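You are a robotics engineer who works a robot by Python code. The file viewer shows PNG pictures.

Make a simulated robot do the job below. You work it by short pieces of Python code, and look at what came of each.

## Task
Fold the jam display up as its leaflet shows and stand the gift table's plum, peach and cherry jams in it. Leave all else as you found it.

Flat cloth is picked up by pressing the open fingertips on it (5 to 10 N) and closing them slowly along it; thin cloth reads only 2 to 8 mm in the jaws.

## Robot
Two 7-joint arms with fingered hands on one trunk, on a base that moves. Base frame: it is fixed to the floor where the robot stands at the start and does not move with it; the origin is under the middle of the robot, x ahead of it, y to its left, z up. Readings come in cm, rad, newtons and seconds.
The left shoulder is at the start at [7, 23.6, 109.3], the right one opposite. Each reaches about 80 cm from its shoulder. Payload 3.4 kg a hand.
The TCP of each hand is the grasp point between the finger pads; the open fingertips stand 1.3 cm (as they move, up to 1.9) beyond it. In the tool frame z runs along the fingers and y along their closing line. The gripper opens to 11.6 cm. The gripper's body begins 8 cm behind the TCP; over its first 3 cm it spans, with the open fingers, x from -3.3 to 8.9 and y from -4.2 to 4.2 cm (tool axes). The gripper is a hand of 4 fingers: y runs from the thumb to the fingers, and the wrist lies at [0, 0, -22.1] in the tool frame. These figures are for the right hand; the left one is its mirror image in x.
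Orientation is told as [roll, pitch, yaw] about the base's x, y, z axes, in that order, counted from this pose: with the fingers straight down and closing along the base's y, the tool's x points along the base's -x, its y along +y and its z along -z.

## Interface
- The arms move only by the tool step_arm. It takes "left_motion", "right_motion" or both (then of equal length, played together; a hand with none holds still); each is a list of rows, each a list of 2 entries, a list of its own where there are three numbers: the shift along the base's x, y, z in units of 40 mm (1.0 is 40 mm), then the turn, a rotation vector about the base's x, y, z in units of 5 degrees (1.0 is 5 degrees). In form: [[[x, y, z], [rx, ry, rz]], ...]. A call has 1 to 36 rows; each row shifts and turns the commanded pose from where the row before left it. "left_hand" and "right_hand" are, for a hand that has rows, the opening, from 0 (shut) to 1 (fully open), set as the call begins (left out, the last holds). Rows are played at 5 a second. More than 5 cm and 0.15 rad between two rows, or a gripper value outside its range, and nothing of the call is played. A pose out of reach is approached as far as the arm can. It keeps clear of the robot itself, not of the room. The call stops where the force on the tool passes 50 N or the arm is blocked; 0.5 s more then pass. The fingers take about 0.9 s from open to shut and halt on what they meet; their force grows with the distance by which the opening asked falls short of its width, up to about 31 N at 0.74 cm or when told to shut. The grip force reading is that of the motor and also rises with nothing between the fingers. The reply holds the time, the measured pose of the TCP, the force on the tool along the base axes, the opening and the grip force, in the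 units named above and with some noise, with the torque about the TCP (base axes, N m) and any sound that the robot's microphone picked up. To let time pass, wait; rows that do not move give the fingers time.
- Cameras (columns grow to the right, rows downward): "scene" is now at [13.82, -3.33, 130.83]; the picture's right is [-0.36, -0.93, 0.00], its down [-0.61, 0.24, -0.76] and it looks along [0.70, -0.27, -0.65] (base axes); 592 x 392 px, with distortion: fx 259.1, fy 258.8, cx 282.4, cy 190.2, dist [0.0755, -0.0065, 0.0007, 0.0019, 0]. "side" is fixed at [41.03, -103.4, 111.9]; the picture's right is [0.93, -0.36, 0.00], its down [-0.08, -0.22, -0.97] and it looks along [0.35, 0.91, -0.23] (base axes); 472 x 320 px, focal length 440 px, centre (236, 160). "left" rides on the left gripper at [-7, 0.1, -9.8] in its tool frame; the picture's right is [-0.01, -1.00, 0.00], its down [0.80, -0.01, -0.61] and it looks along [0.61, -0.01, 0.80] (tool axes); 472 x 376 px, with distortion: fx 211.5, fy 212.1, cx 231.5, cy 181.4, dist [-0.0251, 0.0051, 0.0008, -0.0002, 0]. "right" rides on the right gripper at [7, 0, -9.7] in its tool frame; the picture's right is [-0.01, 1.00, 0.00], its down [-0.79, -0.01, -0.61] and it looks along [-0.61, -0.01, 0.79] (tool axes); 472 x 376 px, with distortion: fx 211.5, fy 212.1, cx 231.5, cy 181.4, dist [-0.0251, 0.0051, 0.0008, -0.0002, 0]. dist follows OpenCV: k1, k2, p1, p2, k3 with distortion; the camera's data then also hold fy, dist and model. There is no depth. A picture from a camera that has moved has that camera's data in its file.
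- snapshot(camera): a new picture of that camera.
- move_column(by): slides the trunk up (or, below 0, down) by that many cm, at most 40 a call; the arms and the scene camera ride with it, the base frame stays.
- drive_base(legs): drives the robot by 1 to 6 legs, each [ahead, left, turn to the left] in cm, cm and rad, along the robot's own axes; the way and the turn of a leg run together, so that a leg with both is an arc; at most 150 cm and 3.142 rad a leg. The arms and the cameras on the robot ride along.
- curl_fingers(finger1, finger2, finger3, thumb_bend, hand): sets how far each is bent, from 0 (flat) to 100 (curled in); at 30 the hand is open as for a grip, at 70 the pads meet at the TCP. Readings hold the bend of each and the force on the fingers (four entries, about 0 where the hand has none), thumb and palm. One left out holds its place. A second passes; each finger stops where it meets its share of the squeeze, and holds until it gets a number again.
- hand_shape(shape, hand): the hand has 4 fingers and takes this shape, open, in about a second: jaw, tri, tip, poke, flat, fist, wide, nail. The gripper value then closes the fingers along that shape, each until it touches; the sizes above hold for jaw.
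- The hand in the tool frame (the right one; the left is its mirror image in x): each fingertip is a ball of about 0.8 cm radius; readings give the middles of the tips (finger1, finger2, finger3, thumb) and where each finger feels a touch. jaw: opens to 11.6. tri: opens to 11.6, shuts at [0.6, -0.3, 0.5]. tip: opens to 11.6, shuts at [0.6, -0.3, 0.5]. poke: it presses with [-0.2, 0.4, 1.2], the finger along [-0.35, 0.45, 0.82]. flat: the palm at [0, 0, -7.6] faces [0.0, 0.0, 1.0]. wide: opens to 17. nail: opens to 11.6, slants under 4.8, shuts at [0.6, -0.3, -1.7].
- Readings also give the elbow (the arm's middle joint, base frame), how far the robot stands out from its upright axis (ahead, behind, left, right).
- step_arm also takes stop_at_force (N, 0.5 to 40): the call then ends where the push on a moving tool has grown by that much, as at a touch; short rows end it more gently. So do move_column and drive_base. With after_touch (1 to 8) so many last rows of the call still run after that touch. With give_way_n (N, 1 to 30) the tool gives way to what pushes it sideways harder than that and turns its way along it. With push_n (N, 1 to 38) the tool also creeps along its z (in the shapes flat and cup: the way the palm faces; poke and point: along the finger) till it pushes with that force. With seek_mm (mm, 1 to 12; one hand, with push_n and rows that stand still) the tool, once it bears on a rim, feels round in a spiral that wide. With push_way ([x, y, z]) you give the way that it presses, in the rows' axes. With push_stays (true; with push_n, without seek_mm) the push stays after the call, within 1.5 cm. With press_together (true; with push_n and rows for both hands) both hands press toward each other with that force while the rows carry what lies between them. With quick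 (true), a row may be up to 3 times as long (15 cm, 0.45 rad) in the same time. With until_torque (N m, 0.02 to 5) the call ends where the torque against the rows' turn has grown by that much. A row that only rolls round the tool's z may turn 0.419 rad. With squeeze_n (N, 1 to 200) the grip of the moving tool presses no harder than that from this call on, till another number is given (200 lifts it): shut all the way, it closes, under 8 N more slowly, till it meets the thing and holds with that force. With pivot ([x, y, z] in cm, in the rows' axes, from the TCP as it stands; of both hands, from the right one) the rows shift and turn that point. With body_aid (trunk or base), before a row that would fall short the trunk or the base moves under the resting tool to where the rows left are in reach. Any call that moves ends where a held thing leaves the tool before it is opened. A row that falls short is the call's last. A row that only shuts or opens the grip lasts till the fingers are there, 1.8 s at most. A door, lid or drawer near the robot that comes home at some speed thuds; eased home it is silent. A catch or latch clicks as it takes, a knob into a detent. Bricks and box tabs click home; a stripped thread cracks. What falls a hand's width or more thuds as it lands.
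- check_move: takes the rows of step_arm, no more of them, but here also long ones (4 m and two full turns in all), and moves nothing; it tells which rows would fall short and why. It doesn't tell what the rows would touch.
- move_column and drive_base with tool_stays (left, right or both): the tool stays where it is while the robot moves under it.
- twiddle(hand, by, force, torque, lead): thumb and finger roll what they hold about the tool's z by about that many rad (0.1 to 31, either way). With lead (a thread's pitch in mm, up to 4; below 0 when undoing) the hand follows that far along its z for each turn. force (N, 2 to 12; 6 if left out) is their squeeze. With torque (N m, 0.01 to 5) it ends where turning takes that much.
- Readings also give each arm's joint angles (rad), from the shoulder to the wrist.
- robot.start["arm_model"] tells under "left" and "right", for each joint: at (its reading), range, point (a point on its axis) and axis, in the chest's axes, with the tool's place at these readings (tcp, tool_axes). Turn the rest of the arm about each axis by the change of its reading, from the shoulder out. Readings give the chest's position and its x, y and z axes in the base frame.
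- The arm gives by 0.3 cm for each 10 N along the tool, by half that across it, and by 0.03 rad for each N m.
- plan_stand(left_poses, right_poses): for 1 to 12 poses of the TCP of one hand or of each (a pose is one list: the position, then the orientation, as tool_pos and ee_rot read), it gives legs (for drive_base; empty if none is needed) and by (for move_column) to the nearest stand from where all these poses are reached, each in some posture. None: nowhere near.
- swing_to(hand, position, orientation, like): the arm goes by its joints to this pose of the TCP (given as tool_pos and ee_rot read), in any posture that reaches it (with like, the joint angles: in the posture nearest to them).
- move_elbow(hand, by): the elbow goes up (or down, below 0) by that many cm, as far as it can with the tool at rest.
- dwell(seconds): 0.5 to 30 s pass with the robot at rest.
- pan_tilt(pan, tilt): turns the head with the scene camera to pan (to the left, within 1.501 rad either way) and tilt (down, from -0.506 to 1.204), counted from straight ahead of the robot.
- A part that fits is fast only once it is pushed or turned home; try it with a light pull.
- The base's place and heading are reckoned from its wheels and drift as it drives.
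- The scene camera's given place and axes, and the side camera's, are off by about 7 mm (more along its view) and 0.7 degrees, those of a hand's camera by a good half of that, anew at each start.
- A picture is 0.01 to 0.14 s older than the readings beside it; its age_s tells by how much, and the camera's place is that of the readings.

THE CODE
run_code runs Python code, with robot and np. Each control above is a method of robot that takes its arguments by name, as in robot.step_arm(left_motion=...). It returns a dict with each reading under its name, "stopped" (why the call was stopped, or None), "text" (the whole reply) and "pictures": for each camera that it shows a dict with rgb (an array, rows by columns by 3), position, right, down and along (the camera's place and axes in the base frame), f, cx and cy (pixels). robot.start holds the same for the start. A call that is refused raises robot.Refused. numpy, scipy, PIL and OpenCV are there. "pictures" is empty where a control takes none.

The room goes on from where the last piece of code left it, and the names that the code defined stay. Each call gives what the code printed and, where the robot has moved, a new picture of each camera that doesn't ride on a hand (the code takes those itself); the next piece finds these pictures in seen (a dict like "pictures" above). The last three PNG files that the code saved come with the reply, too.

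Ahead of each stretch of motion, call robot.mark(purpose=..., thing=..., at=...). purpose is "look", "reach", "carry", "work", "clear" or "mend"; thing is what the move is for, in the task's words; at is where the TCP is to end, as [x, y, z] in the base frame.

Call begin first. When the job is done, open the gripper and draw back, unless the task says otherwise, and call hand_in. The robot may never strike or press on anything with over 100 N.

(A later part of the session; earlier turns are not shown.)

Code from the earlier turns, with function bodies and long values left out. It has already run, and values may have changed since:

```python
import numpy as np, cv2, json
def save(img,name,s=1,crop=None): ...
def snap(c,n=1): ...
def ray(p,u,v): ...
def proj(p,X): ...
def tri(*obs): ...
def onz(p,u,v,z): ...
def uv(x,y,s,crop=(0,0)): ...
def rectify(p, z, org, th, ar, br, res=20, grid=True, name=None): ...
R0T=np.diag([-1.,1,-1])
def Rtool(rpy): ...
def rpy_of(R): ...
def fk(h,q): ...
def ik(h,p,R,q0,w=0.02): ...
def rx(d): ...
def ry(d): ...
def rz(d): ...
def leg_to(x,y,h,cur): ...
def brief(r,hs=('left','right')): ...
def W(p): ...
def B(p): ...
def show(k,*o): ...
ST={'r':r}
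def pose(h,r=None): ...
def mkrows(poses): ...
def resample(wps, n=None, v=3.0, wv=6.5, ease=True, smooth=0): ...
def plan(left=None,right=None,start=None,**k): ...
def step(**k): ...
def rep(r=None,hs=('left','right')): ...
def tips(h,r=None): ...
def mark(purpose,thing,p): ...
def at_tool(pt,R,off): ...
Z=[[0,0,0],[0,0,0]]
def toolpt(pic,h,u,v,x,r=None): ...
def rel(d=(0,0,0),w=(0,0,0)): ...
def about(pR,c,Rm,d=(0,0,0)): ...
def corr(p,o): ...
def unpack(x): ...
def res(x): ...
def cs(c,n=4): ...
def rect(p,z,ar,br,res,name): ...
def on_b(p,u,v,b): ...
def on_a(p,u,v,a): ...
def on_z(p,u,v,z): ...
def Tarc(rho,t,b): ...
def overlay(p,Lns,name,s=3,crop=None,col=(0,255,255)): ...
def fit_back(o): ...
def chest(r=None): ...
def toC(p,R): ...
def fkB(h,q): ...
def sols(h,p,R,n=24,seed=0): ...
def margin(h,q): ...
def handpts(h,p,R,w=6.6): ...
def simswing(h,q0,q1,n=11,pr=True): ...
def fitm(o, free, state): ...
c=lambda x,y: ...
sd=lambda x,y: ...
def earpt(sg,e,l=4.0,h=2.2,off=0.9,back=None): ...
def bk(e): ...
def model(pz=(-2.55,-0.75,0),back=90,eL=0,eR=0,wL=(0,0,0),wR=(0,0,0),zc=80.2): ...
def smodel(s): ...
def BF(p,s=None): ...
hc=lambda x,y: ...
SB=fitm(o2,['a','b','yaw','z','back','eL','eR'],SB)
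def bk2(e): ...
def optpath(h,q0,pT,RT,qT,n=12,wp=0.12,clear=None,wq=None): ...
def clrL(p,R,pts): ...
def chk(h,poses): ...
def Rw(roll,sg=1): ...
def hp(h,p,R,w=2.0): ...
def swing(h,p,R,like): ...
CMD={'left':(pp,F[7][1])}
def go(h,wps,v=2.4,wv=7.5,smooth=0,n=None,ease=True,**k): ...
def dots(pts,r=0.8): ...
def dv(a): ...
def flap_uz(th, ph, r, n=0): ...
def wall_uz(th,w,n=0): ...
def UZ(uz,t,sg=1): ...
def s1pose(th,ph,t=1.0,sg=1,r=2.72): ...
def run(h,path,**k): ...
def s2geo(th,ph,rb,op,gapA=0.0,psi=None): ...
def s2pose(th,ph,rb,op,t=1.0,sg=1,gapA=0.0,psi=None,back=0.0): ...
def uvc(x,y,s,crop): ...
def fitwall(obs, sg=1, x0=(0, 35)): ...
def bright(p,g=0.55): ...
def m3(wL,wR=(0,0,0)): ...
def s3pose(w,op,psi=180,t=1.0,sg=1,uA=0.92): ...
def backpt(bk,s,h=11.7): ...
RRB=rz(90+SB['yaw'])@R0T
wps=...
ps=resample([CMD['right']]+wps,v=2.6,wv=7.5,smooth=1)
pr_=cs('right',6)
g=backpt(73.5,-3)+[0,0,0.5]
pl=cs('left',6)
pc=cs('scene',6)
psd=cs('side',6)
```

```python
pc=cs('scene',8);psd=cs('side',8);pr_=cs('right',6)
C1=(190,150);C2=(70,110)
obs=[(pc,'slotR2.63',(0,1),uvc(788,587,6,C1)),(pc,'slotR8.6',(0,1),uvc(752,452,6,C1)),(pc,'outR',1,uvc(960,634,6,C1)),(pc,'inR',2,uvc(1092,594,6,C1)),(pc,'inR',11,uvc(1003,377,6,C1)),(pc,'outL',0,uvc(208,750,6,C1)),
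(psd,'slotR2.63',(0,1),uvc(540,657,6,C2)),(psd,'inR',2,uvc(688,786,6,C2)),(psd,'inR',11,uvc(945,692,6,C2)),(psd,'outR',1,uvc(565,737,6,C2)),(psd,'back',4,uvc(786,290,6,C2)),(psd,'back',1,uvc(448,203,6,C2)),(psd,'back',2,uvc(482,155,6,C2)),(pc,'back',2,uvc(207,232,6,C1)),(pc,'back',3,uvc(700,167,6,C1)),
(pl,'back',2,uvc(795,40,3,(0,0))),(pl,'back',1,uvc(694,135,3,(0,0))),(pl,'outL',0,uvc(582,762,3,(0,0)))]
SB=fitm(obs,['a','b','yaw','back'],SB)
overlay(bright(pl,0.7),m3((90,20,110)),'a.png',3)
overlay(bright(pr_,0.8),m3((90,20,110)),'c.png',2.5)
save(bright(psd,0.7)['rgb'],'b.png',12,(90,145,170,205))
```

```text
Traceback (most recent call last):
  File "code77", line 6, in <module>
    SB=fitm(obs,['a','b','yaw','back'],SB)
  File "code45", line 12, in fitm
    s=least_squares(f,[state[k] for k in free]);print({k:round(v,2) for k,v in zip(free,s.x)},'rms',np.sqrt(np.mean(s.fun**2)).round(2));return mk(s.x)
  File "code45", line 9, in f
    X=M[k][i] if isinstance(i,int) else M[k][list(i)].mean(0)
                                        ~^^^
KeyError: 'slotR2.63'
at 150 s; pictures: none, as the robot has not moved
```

```python
obs=[(p,{'slotR2.63':'slotR2','slotR8.6':'slotR8'}.get(k,k),i,u) for p,k,i,u in obs]
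SB=fitm(obs,['a','b','yaw','back'],SB)
overlay(bright(pl,0.7),m3((90,20,110)),'a.png',3)
overlay(bright(pr_,0.8),m3((90,20,110)),'c.png',2.5)
save(bright(psd,0.7)['rgb'],'b.png',12,(90,145,170,205))
```

```text
{'a': np.float64(-2.51), 'b': np.float64(-0.43), 'yaw': np.float64(0.91), 'back': np.float64(81.57)} rms 0.63
at 150 s; pictures: a.png, c.png, b.png
```

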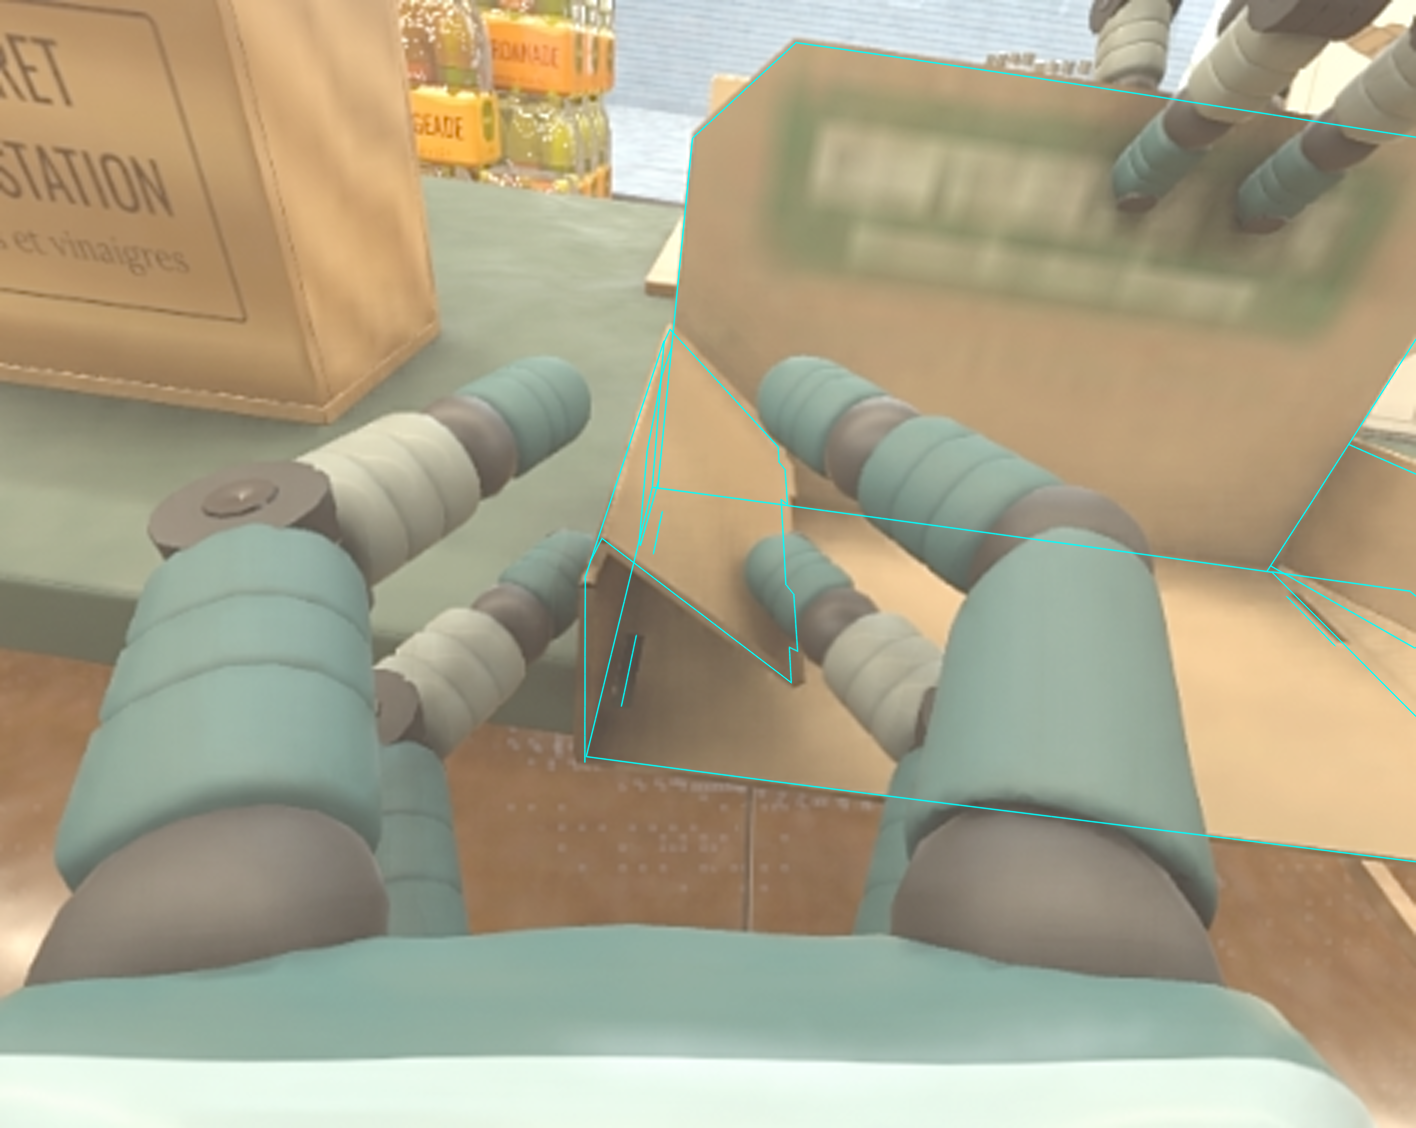

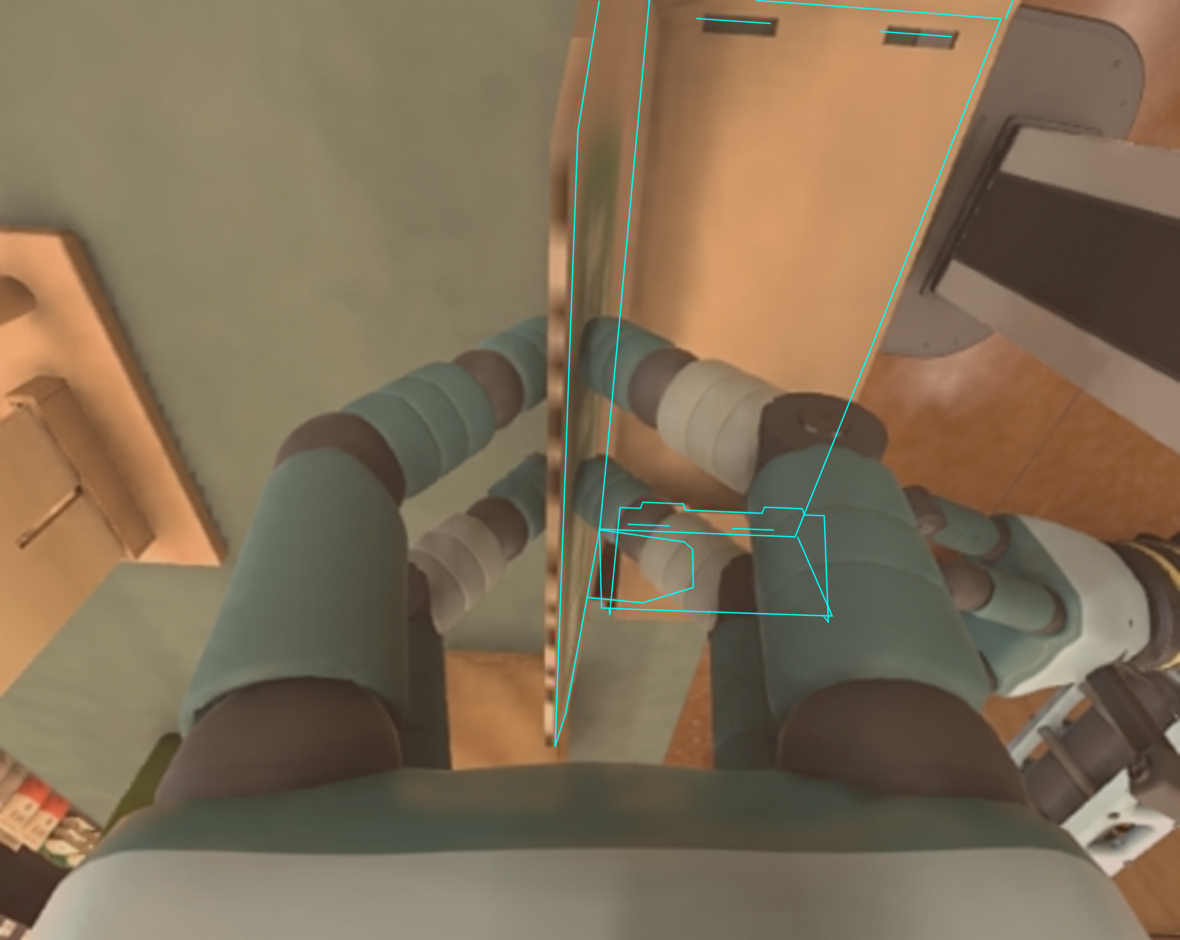

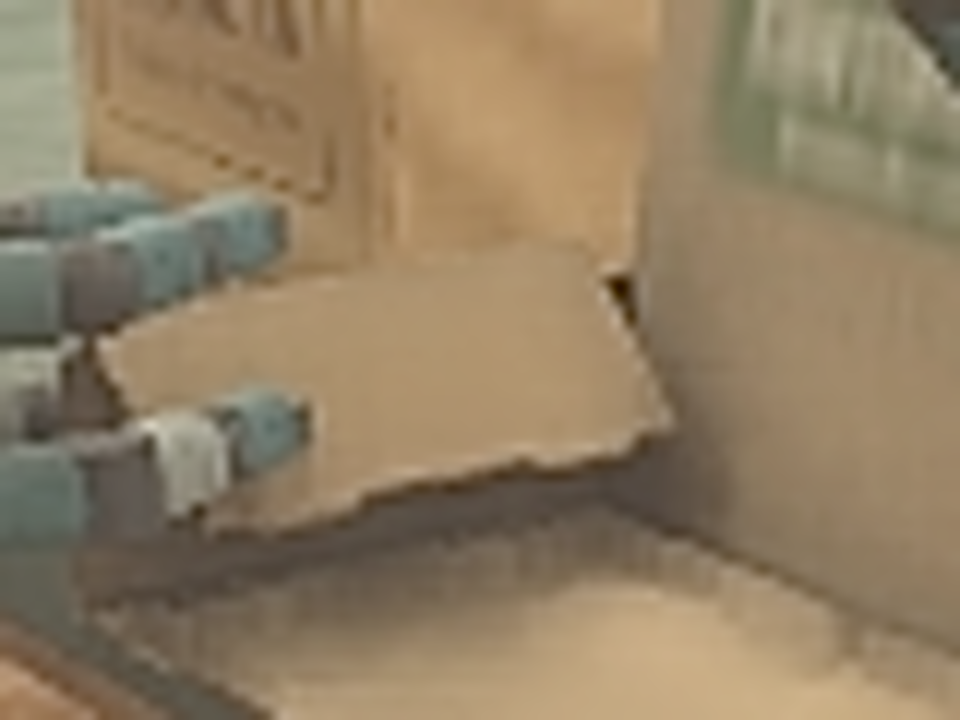

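```python
old=CMD['right']
mark('mend','left side wall of the jam display',s3pose(3.9,3.3,174,t=1.25,uA=1.25)[0])
go('left',[s3pose(3.9,3.3,174,t=1.25,uA=1.25)],n=2,left_hand=3.3/11.6)
rep()
RRB=rz(90+SB['yaw'])@R0T
tgt=backpt(89.5,-3)+[0,0,0.5]; tgt[2]=old[0][2]+0.1
mid=np.array([old[0][0],tgt[1],old[0][2]])
mark('work','back panel of the jam display',tgt)
run('right',[(old[0]*0.5+mid*0.5,rz(92.8)@R0T),(mid,RRB),(mid*0.75+tgt*0.25,RRB),(mid*0.45+tgt*0.55,RRB),(mid*0.15+tgt*0.85,RRB),(tgt,RRB),(tgt,RRB)],push_n=15,push_stays=True)
rep()
SB['back']=89
pl=cs('left',6);overlay(bright(pl,0.7),m3((88,20,108)),'a.png',3)
pc=cs('scene',6);overlay(pc,m3((88,20,108)),'c.png',6,(190,150,390,290))
psd=cs('side',6);overlay(psd,m3((88,20,108)),'b.png',6,(70,110,270,260))
```

```text
t 151.1 stopped None chest z 117.16
left [-1.51 10.23 86.2 ] z [ 1.    0.02 -0.  ] y [-0.02  0.99 -0.1 ] F [-0.6  3.  -1.2] w 3.26 ff [0.0, 3.5, 1.4, 0.1, 0.0, 0.0] q [ 0.34  0.63 -1.73  2.05 -1.3  -1.74 -2.85] elb [-20.  39.  95.]
right [10.48 -3.09 91.99] z [ 0.01 -0.01 -1.  ] y [-1.   -0.07 -0.  ] F [ 1.5 -3.7  8.7] w 0.06 ff [21.1, 18.1, 18.4, 0.1, 20.8, 0.0] q [ 1.35  0.31 -1.4   1.52 -1.8   1.67  1.04] elb [ -6. -29. 112.]
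   left_touch : [None, [1.88, 1.32, 0.24], [2.37, -2.31, 0.51], None]
   right_still pressing with : 10
   right_touch : [[1.92, 0.01, 0.53], [-1.82, -0.12, 0.42], [-1.91, -0.56, 0.34], [1.9, -0.31, 0.26]]
   left joints allow a turn about the tool's z of : [0.175, -5.76]
t 153.1 stopped None chest z 117.1
left [-1.52 10.23 86.29] z [ 1.    0.02 -0.  ] y [-0.02  0.99 -0.1 ] F [0.5 0.6 1.8] w 3.24 ff [0.0, 0.1, 1.0, 0.1, 0.0, 0.0] q [ 0.34  0.63 -1.73  2.05 -1.29 -1.73 -2.85] elb [-20.  39.  95.]
right [ 8.75 -3.21 92.08] z [ 0.01 -0.   -1.  ] y [-1.   -0.02 -0.01] F [ 1.   4.3 15.9] w 0.1 ff [19.5, 21.4, 17.8, 0.0, 23.8, 0.0] q [ 1.34  0.35 -1.39  1.61 -1.79  1.68  1.15] elb [ -6. -30. 111.]
   left_touch : [None, None, [2.37, -1.95, 0.45], None]
   right_still pressing with : 15
   right_touch : [[1.8, -0.01, 0.49], [-1.86, 0.0, 0.35], [-1.8, -0.32, 0.36], [1.91, -0.41, 0.44]]
   right joints allow a turn about the tool's z of : [1.92, -4.014]
at 153 s; pictures: scene, side, a.png, c.png, b.png
```

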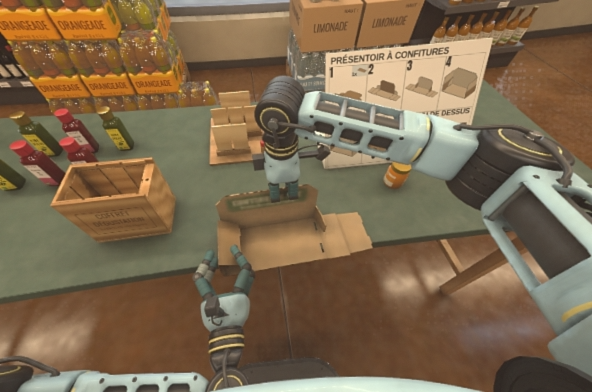

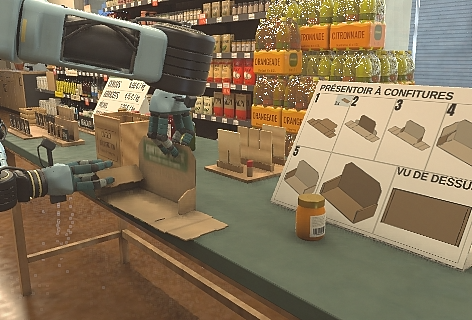

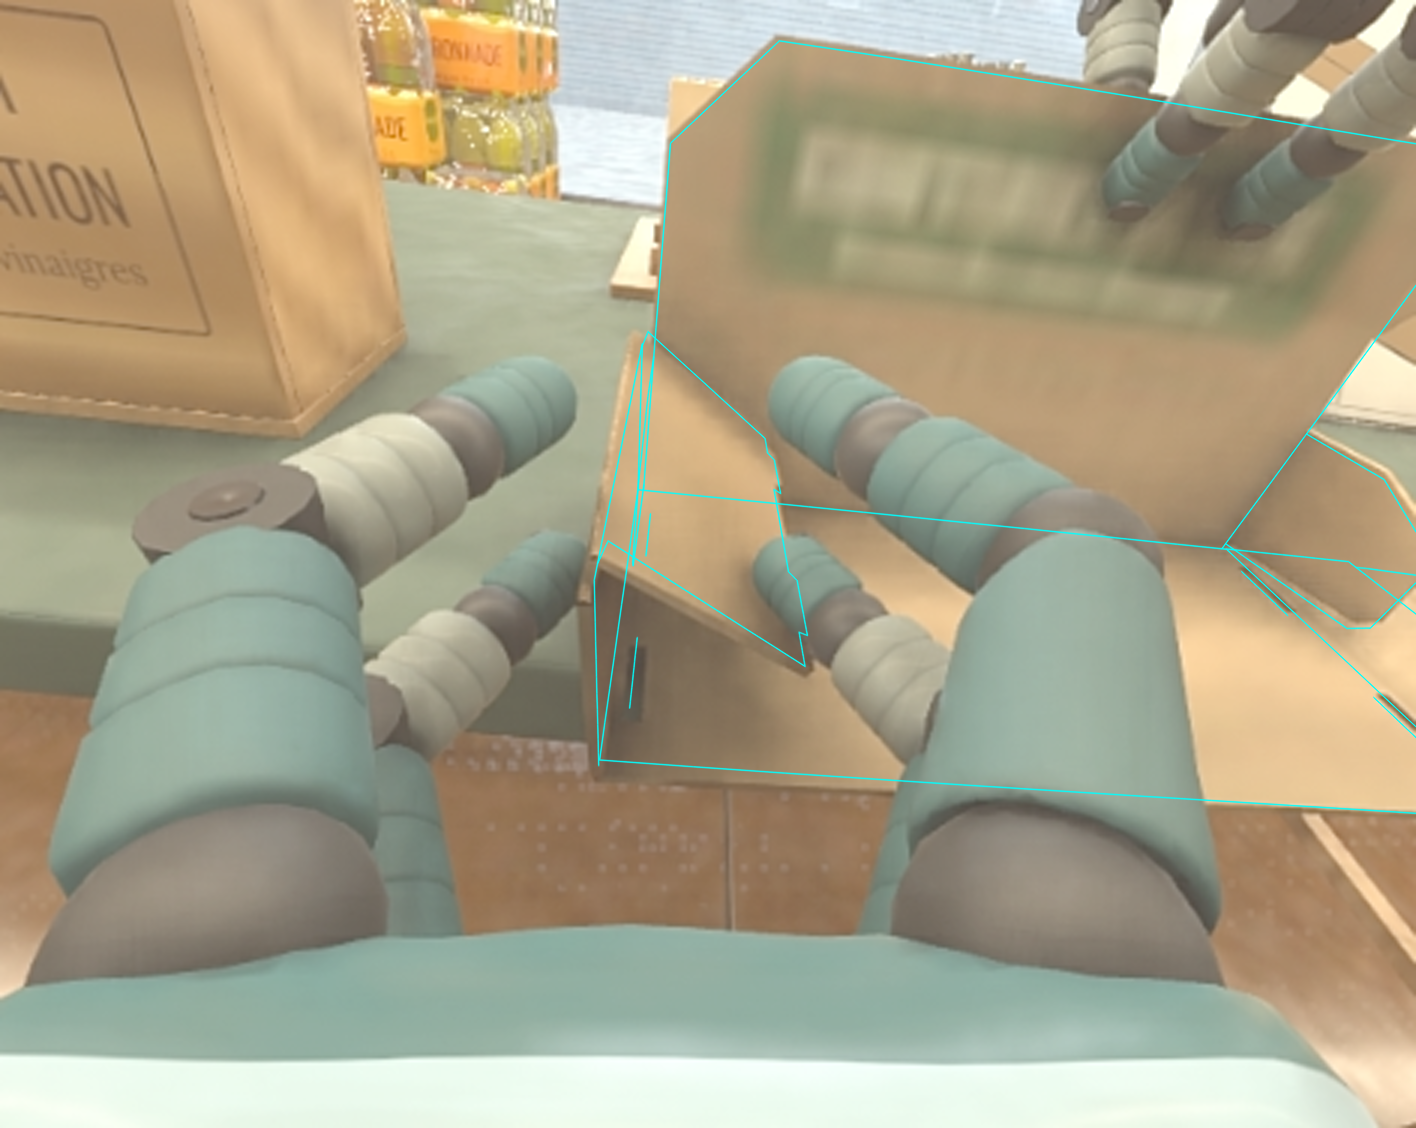

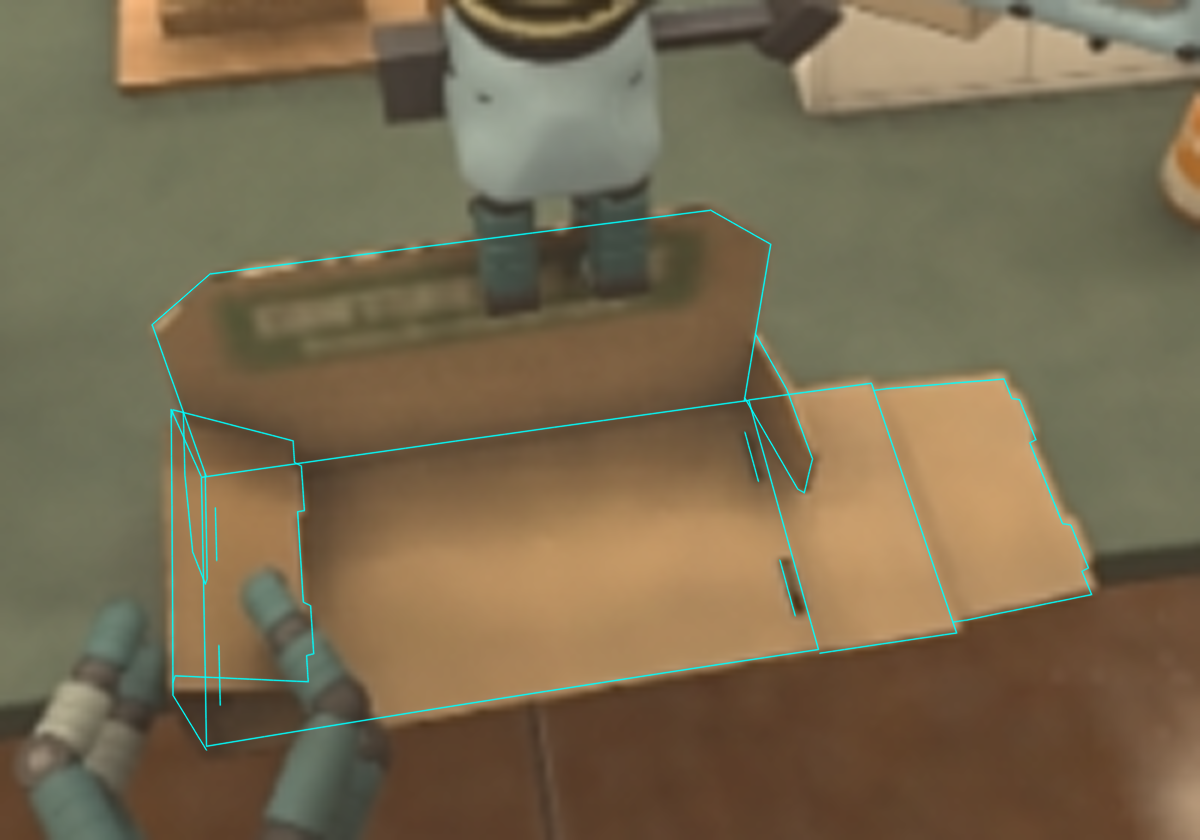

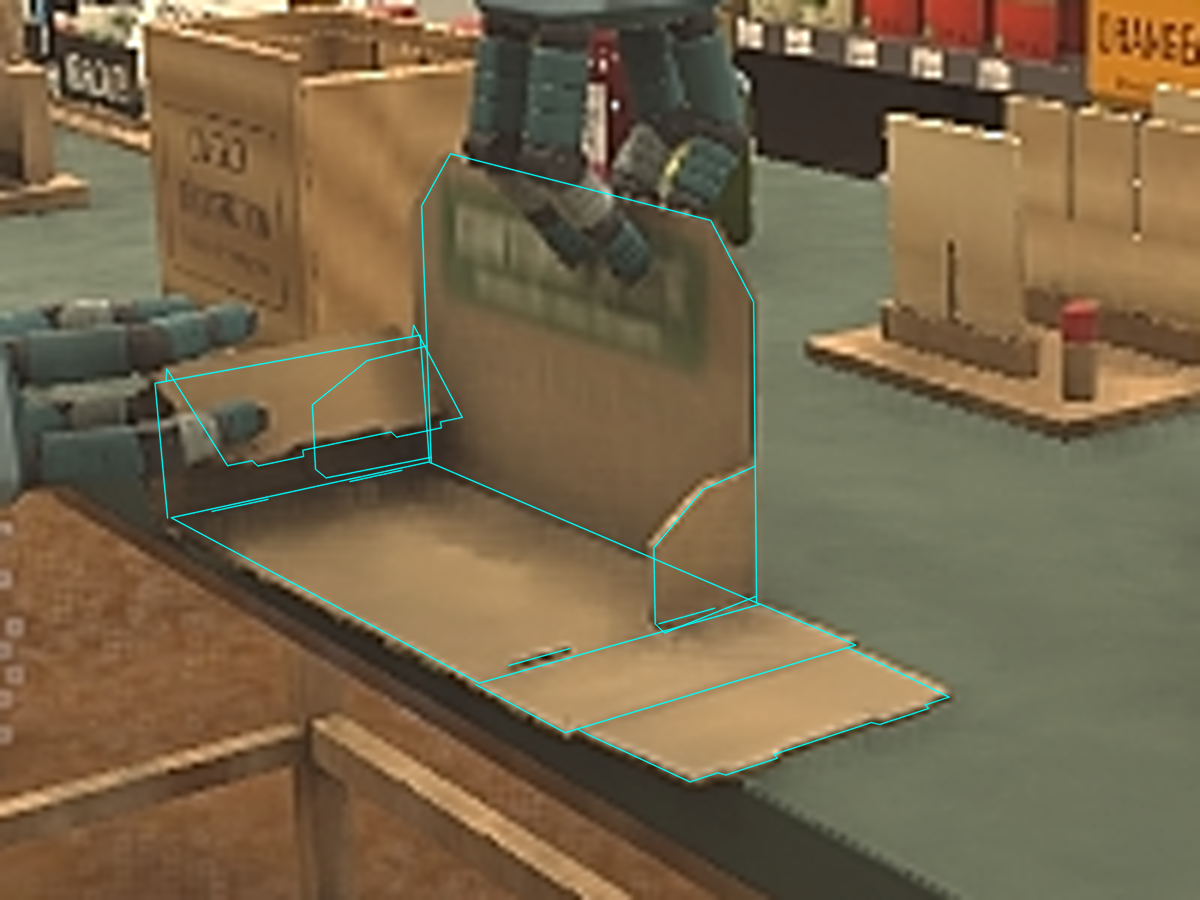

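```python
SB['yaw']=1.5;SB['a']=-2.6
mark('work','left side wall of the jam display',s3pose(2.2,0.75)[0])
go('left',[s3pose(3.0,3.3,176,t=1.4,uA=1.0)],n=3,stop_at_force=6)
rep()
pl=cs('left',6);save(bright(pl,0.7)['rgb'],'a.png',8,(170,130,300,270))
```

```text
t 155.1 stopped None chest z 117.1
left [-1.53  9.92 85.32] z [ 1.    0.02 -0.  ] y [-0.02  1.   -0.07] F [-0.7  0.6  1.5] w 3.27 ff [0.0, 0.7, 1.2, 0.1, 0.0, 0.1] q [ 0.33  0.6  -1.72  2.   -1.29 -1.73 -2.86] elb [-20.  38.  94.]
right [ 8.75 -3.22 92.07] z [ 0.01 -0.   -1.  ] y [-1.   -0.02 -0.01] F [ 1.8  3.1 15.1] w 0.1 ff [19.5, 21.7, 18.0, 0.0, 23.8, 0.0] q [ 1.34  0.35 -1.39  1.61 -1.79  1.68  1.14] elb [ -6. -30. 111.]
   left_touch : [None, [1.85, 1.8, 0.55], [2.3, -1.94, 0.51], None]
   right_still pressing with : 15
   right_touch : [[1.86, 0.03, 0.49], [-1.94, -0.05, 0.49], [-1.73, -0.38, 0.26], [1.92, -0.33, 0.43]]
   left joints allow a turn about the tool's z of : [0.175, -5.76]
at 155 s; pictures: scene, side, a.png
```

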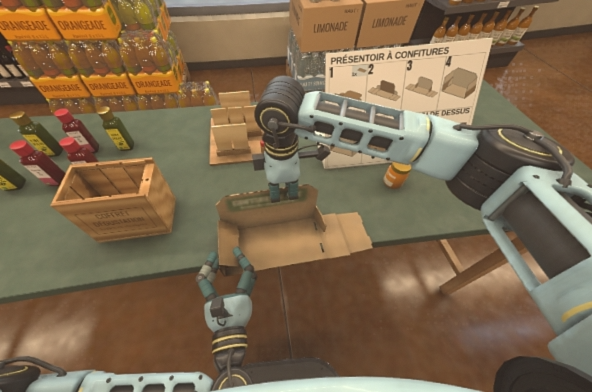

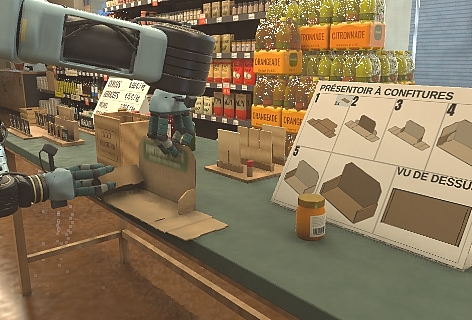

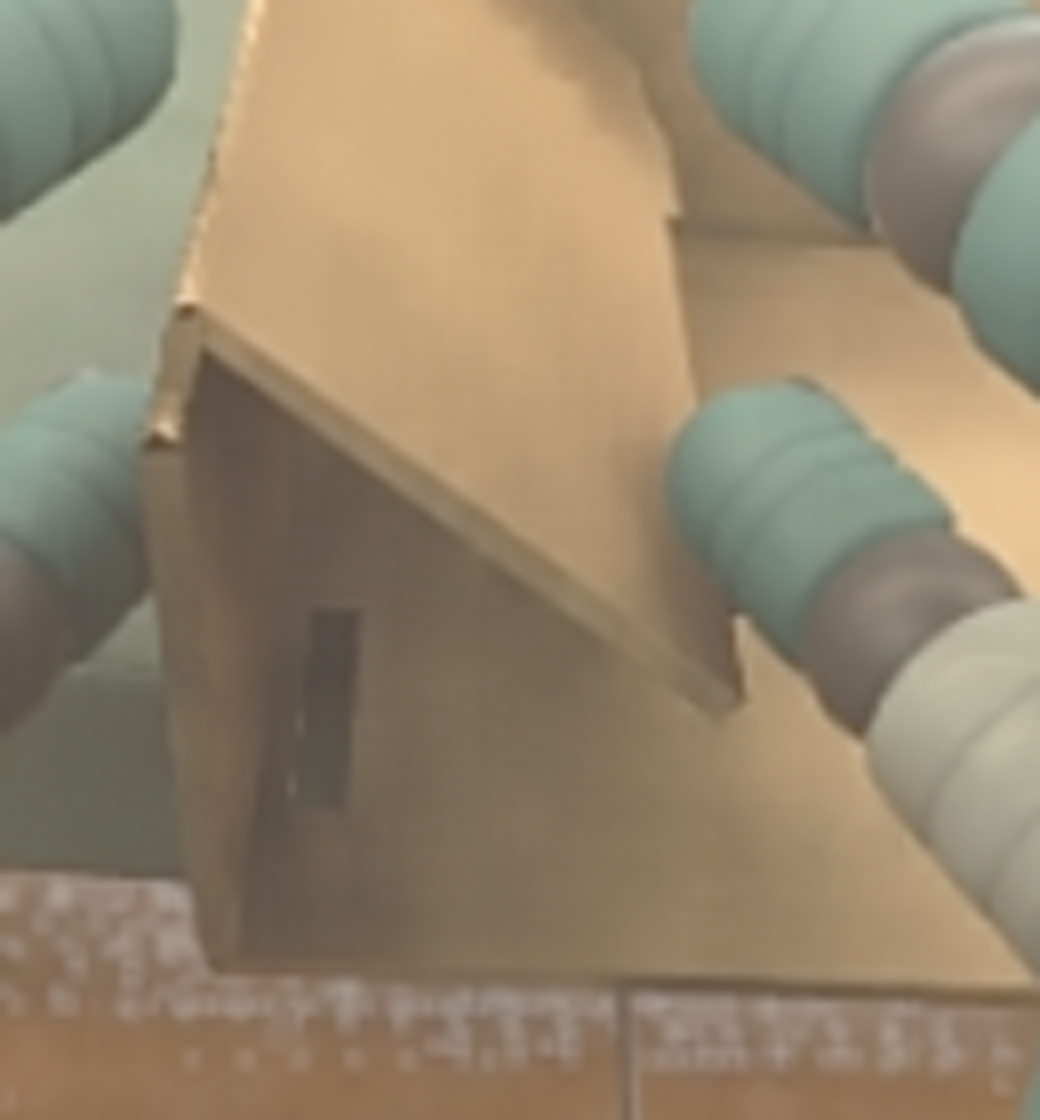

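```python
go('left',[s3pose(2.95,2.5,180,t=1.4,uA=0.95)],n=2,left_hand=2.5/11.6,stop_at_force=8)
rep(hs=('left',))
pl=cs('left',6);save(bright(pl,0.7)['rgb'],'a.png',8,(170,130,300,270))
if ST['r']['stopped'] is None and max(ST['r']['left_finger forces'])<6:
    go('left',[s3pose(2.35,1.7,180,t=1.4,uA=0.95)],n=2,left_hand=1.7/11.6,stop_at_force=8)
    rep(hs=('left',))
    pl=cs('left',6);save(bright(pl,0.7)['rgb'],'b.png',8,(170,110,300,250))
```

```text
t 156.1 stopped None chest z 117.1
left [-1.52 10.1  85.1 ] z [ 1.    0.02 -0.  ] y [-0.02  1.    0.  ] F [-0.1  0.4  1. ] w 2.51 ff [0.1, 0.3, 0.9, 0.0, 0.0, 0.0] q [ 0.33  0.61 -1.73  1.99 -1.29 -1.74 -2.93] elb [-20.  38.  94.]
   left_touch : [None, None, [2.32, -1.83, 0.55], None]
   right_still pressing with : 15
   right_touch : [[1.82, -0.14, 0.44], [-1.91, 0.09, 0.36], [-1.77, -0.32, 0.28], [1.94, -0.33, 0.37]]
   left joints allow a turn about the tool's z of : [0.175, -5.934]
t 157.5 stopped stopped in row 2 (left hand): the force on the tool changed by as much as was asked; the commanded pose now lies on the row's line, as far along as the tool got chest z 117.09
left [-1.59 10.35 84.87] z [1.   0.03 0.  ] y [-0.03  1.   -0.  ] F [-0.6  0.2  0.6] w 1.66 ff [0.0, 0.3, 1.3, 0.0, 0.0, 0.1] q [ 0.33  0.61 -1.73  1.99 -1.29 -1.73 -2.91] elb [-20.  39.  94.]
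   left_touch : [None, None, [2.24, -1.2, 0.5], None]
   right_still pressing with : 15
   right_touch : [[1.75, -0.06, 0.55], [-1.91, -0.09, 0.37], [-1.85, -0.28, 0.41], [1.91, -0.4, 0.41]]
   left joints allow a turn about the tool's z of : [0.175, -5.934]
   stopped in row 2 (left hand) : the force on the tool changed by as much as was asked; the commanded pose now lies on the row's line, as far along as the tool got
at 158 s; pictures: scene, side, a.png, b.png
```

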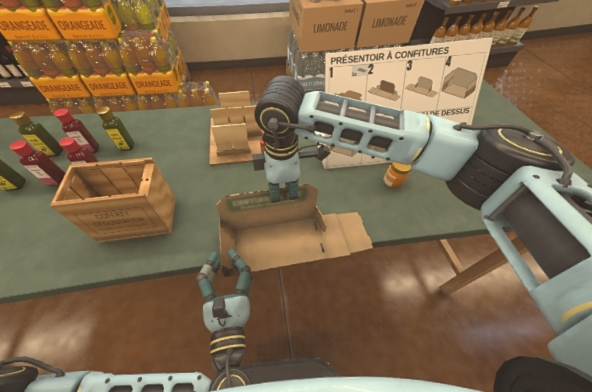

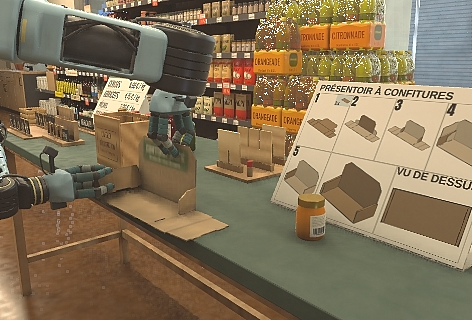

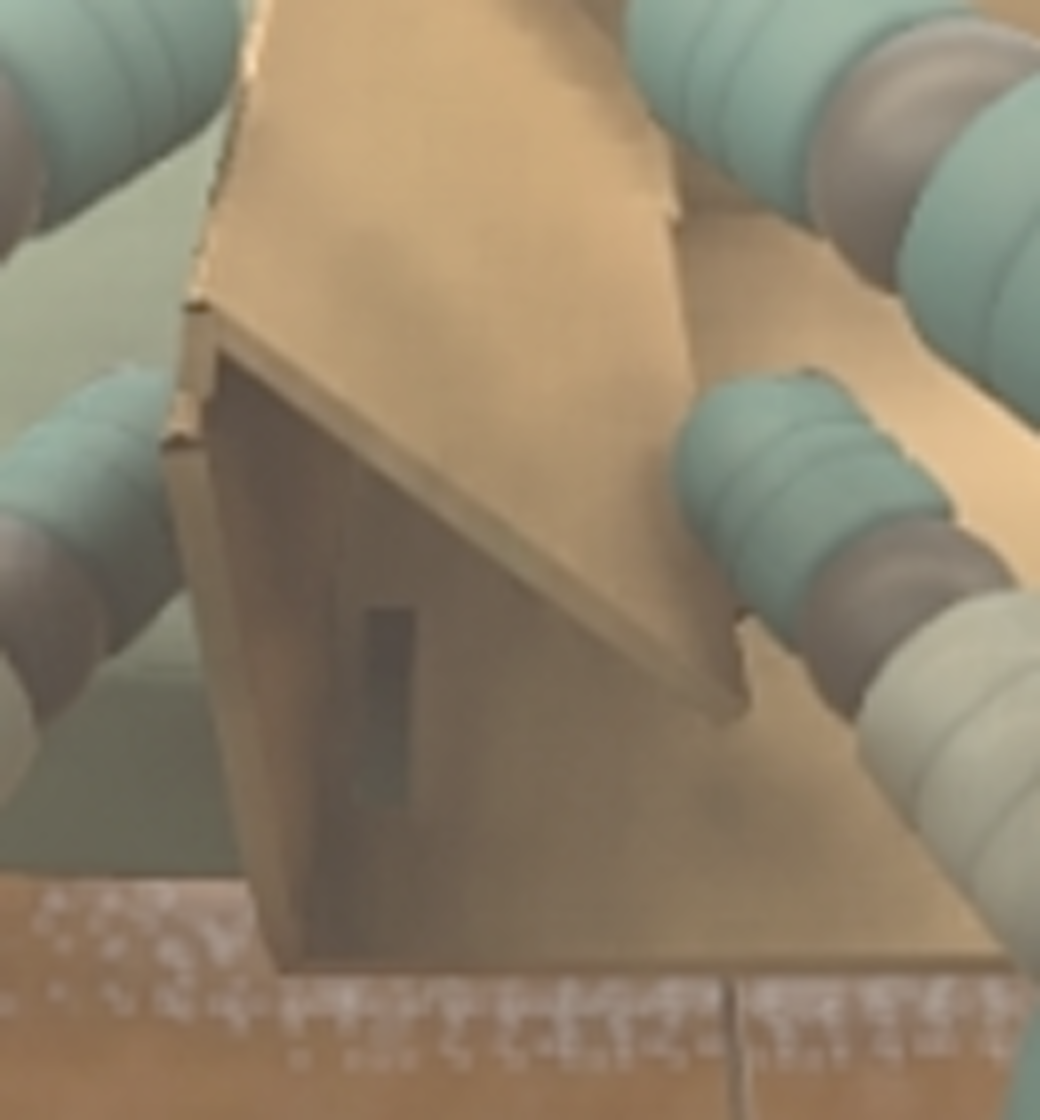

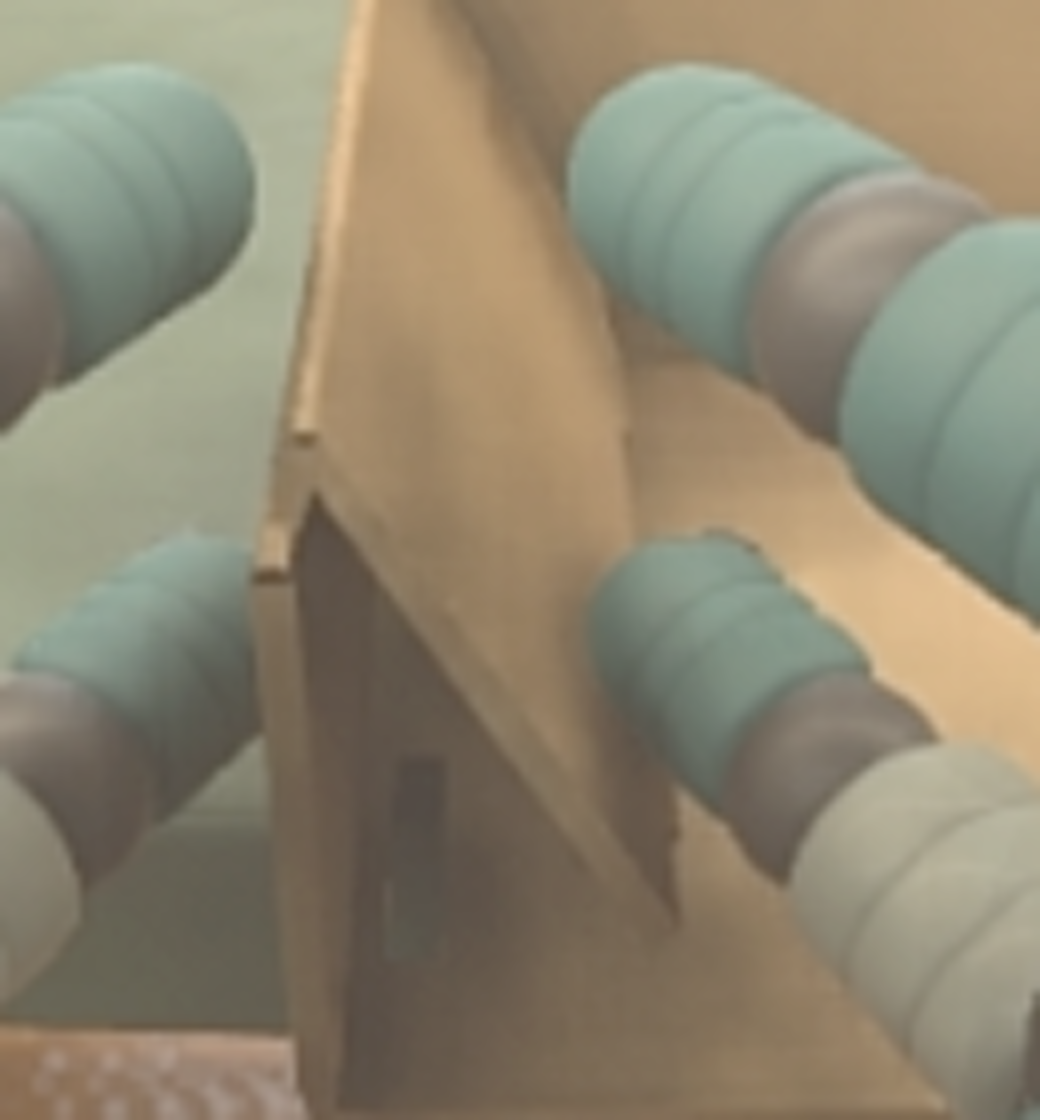

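```python
CMD['left']=(pose('left')[0],CMD['left'][1] if False else Rw(270))
tg=s3pose(2.95,0.85,180,t=1.4,uA=0.92)
run('left',[((CMD['left'][0]+tg[0])/2,tg[1]),tg,tg,tg],left_hand=0.0,squeeze_n=7)
rep()
pl=cs('left',6);save(bright(pl,0.7)['rgb'],'a.png',8,(170,110,300,260))
psd=cs('side',6);save(bright(psd,0.7)['rgb'],'b.png',12,(80,145,170,205))
```

```text
t 159.1 stopped None chest z 117.1
left [-1.47 10.83 84.7 ] z [1.   0.03 0.  ] y [-0.03  1.   -0.  ] F [ 2.1 -1.4  0.1] w 0.59 ff [3.6, 5.0, 6.7, 0.0, 1.5, 0.1] q [ 0.33  0.63 -1.73  2.   -1.29 -1.73 -2.9 ] elb [-20.  39.  95.]
right [ 8.86 -3.22 91.98] z [ 0.01 -0.   -1.  ] y [-1.   -0.02 -0.01] F [ 0.4  2.5 15.4] w 0.14 ff [20.3, 22.5, 18.2, 0.1, 24.1, 0.0] q [ 1.34  0.35 -1.39  1.61 -1.79  1.68  1.15] elb [ -6. -30. 111.]
   left_mean force : [1.59, -1.4, 0.56]
   left_touch : [[-1.29, 0.24, 0.27], [1.87, 0.59, 0.45], [2.17, -1.29, 0.53], [-1.31, 0.02, 0.16]]
   right_mean force : [-0.63, 2.41, 15.27]
   right_still pressing with : 15
   right_touch : [[1.95, -0.17, 0.49], [-1.94, 0.0, 0.35], [-1.92, -0.29, 0.39], [1.93, -0.42, 0.4]]
   left joints allow a turn about the tool's z of : [0.175, -5.934]
at 159 s; pictures: scene, side, a.png, b.png
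```

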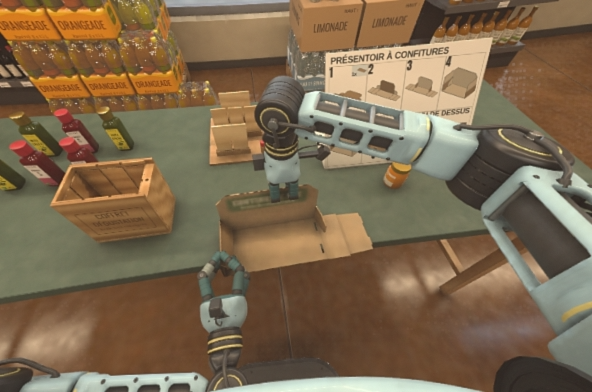

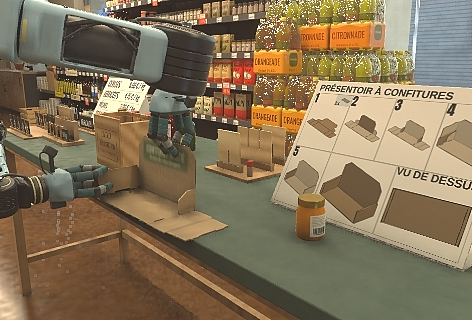

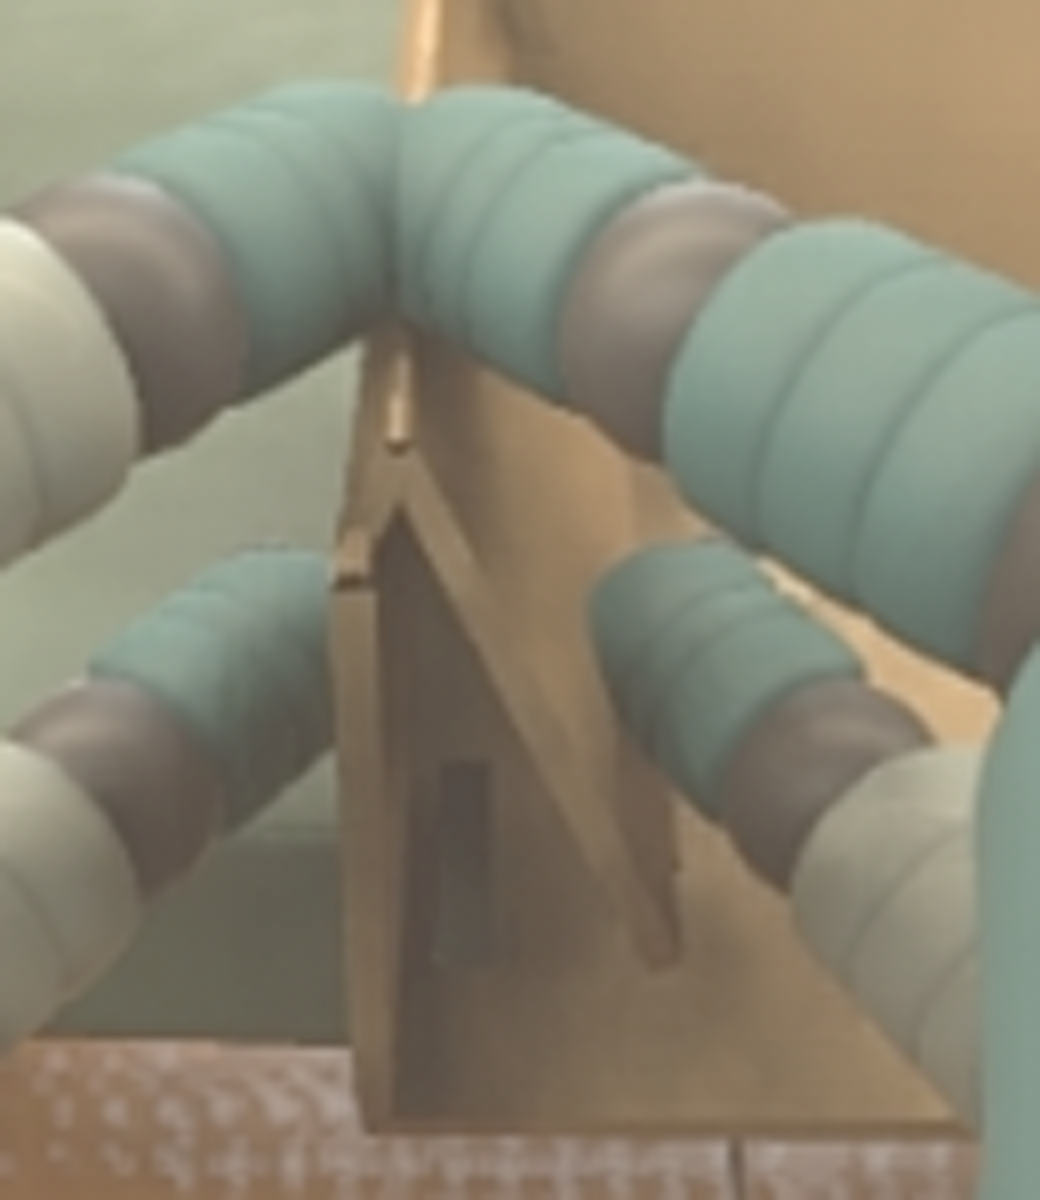

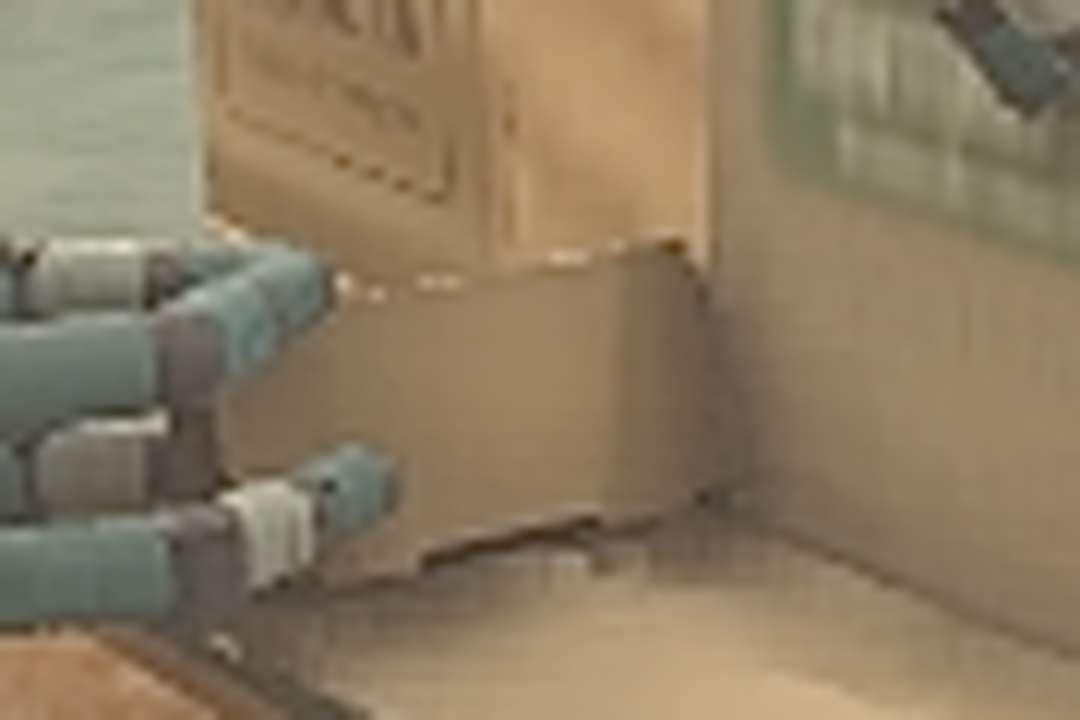

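```python
tg=s3pose(2.95,1.05,180,t=1.4,uA=0.92)
run('left',[tg,tg,tg],left_hand=0.0,squeeze_n=22)
rep()
pl=cs('left',6);save(bright(pl,0.7)['rgb'],'a.png',8,(170,110,300,260))
psd=cs('side',6);save(bright(psd,0.7)['rgb'],'b.png',12,(80,145,170,205))
```

```text
t 160.1 stopped None chest z 117.1
left [-1.45 10.79 84.69] z [1.   0.03 0.  ] y [-0.03  1.   -0.  ] F [2.5 0.5 1.3] w 0.54 ff [0.0, 17.8, 17.0, 0.0, 0.0, 0.1] q [ 0.33  0.63 -1.73  1.99 -1.29 -1.73 -2.9 ] elb [-20.  39.  95.]
right [ 8.84 -3.2  91.98] z [ 0.01 -0.   -1.  ] y [-1.   -0.02 -0.01] F [-0.   2.  16.1] w 0.14 ff [20.2, 22.4, 17.4, 0.0, 24.2, 0.0] q [ 1.34  0.35 -1.39  1.61 -1.79  1.68  1.14] elb [ -6. -30. 111.]
   left_mean force : [2.38, 1.38, 1.07]
   left_touch : [None, [1.93, 0.63, 0.28], [2.0, -1.13, 0.46], None]
   right_mean force : [-0.28, 1.14, 15.55]
   right_still pressing with : 15
   right_touch : [[1.89, -0.05, 0.5], [-1.9, 0.01, 0.45], [-1.92, -0.28, 0.49], [1.96, -0.38, 0.4]]
   left joints allow a turn about the tool's z of : [0.175, -5.934]
at 160 s; pictures: scene, side, a.png, b.png
```

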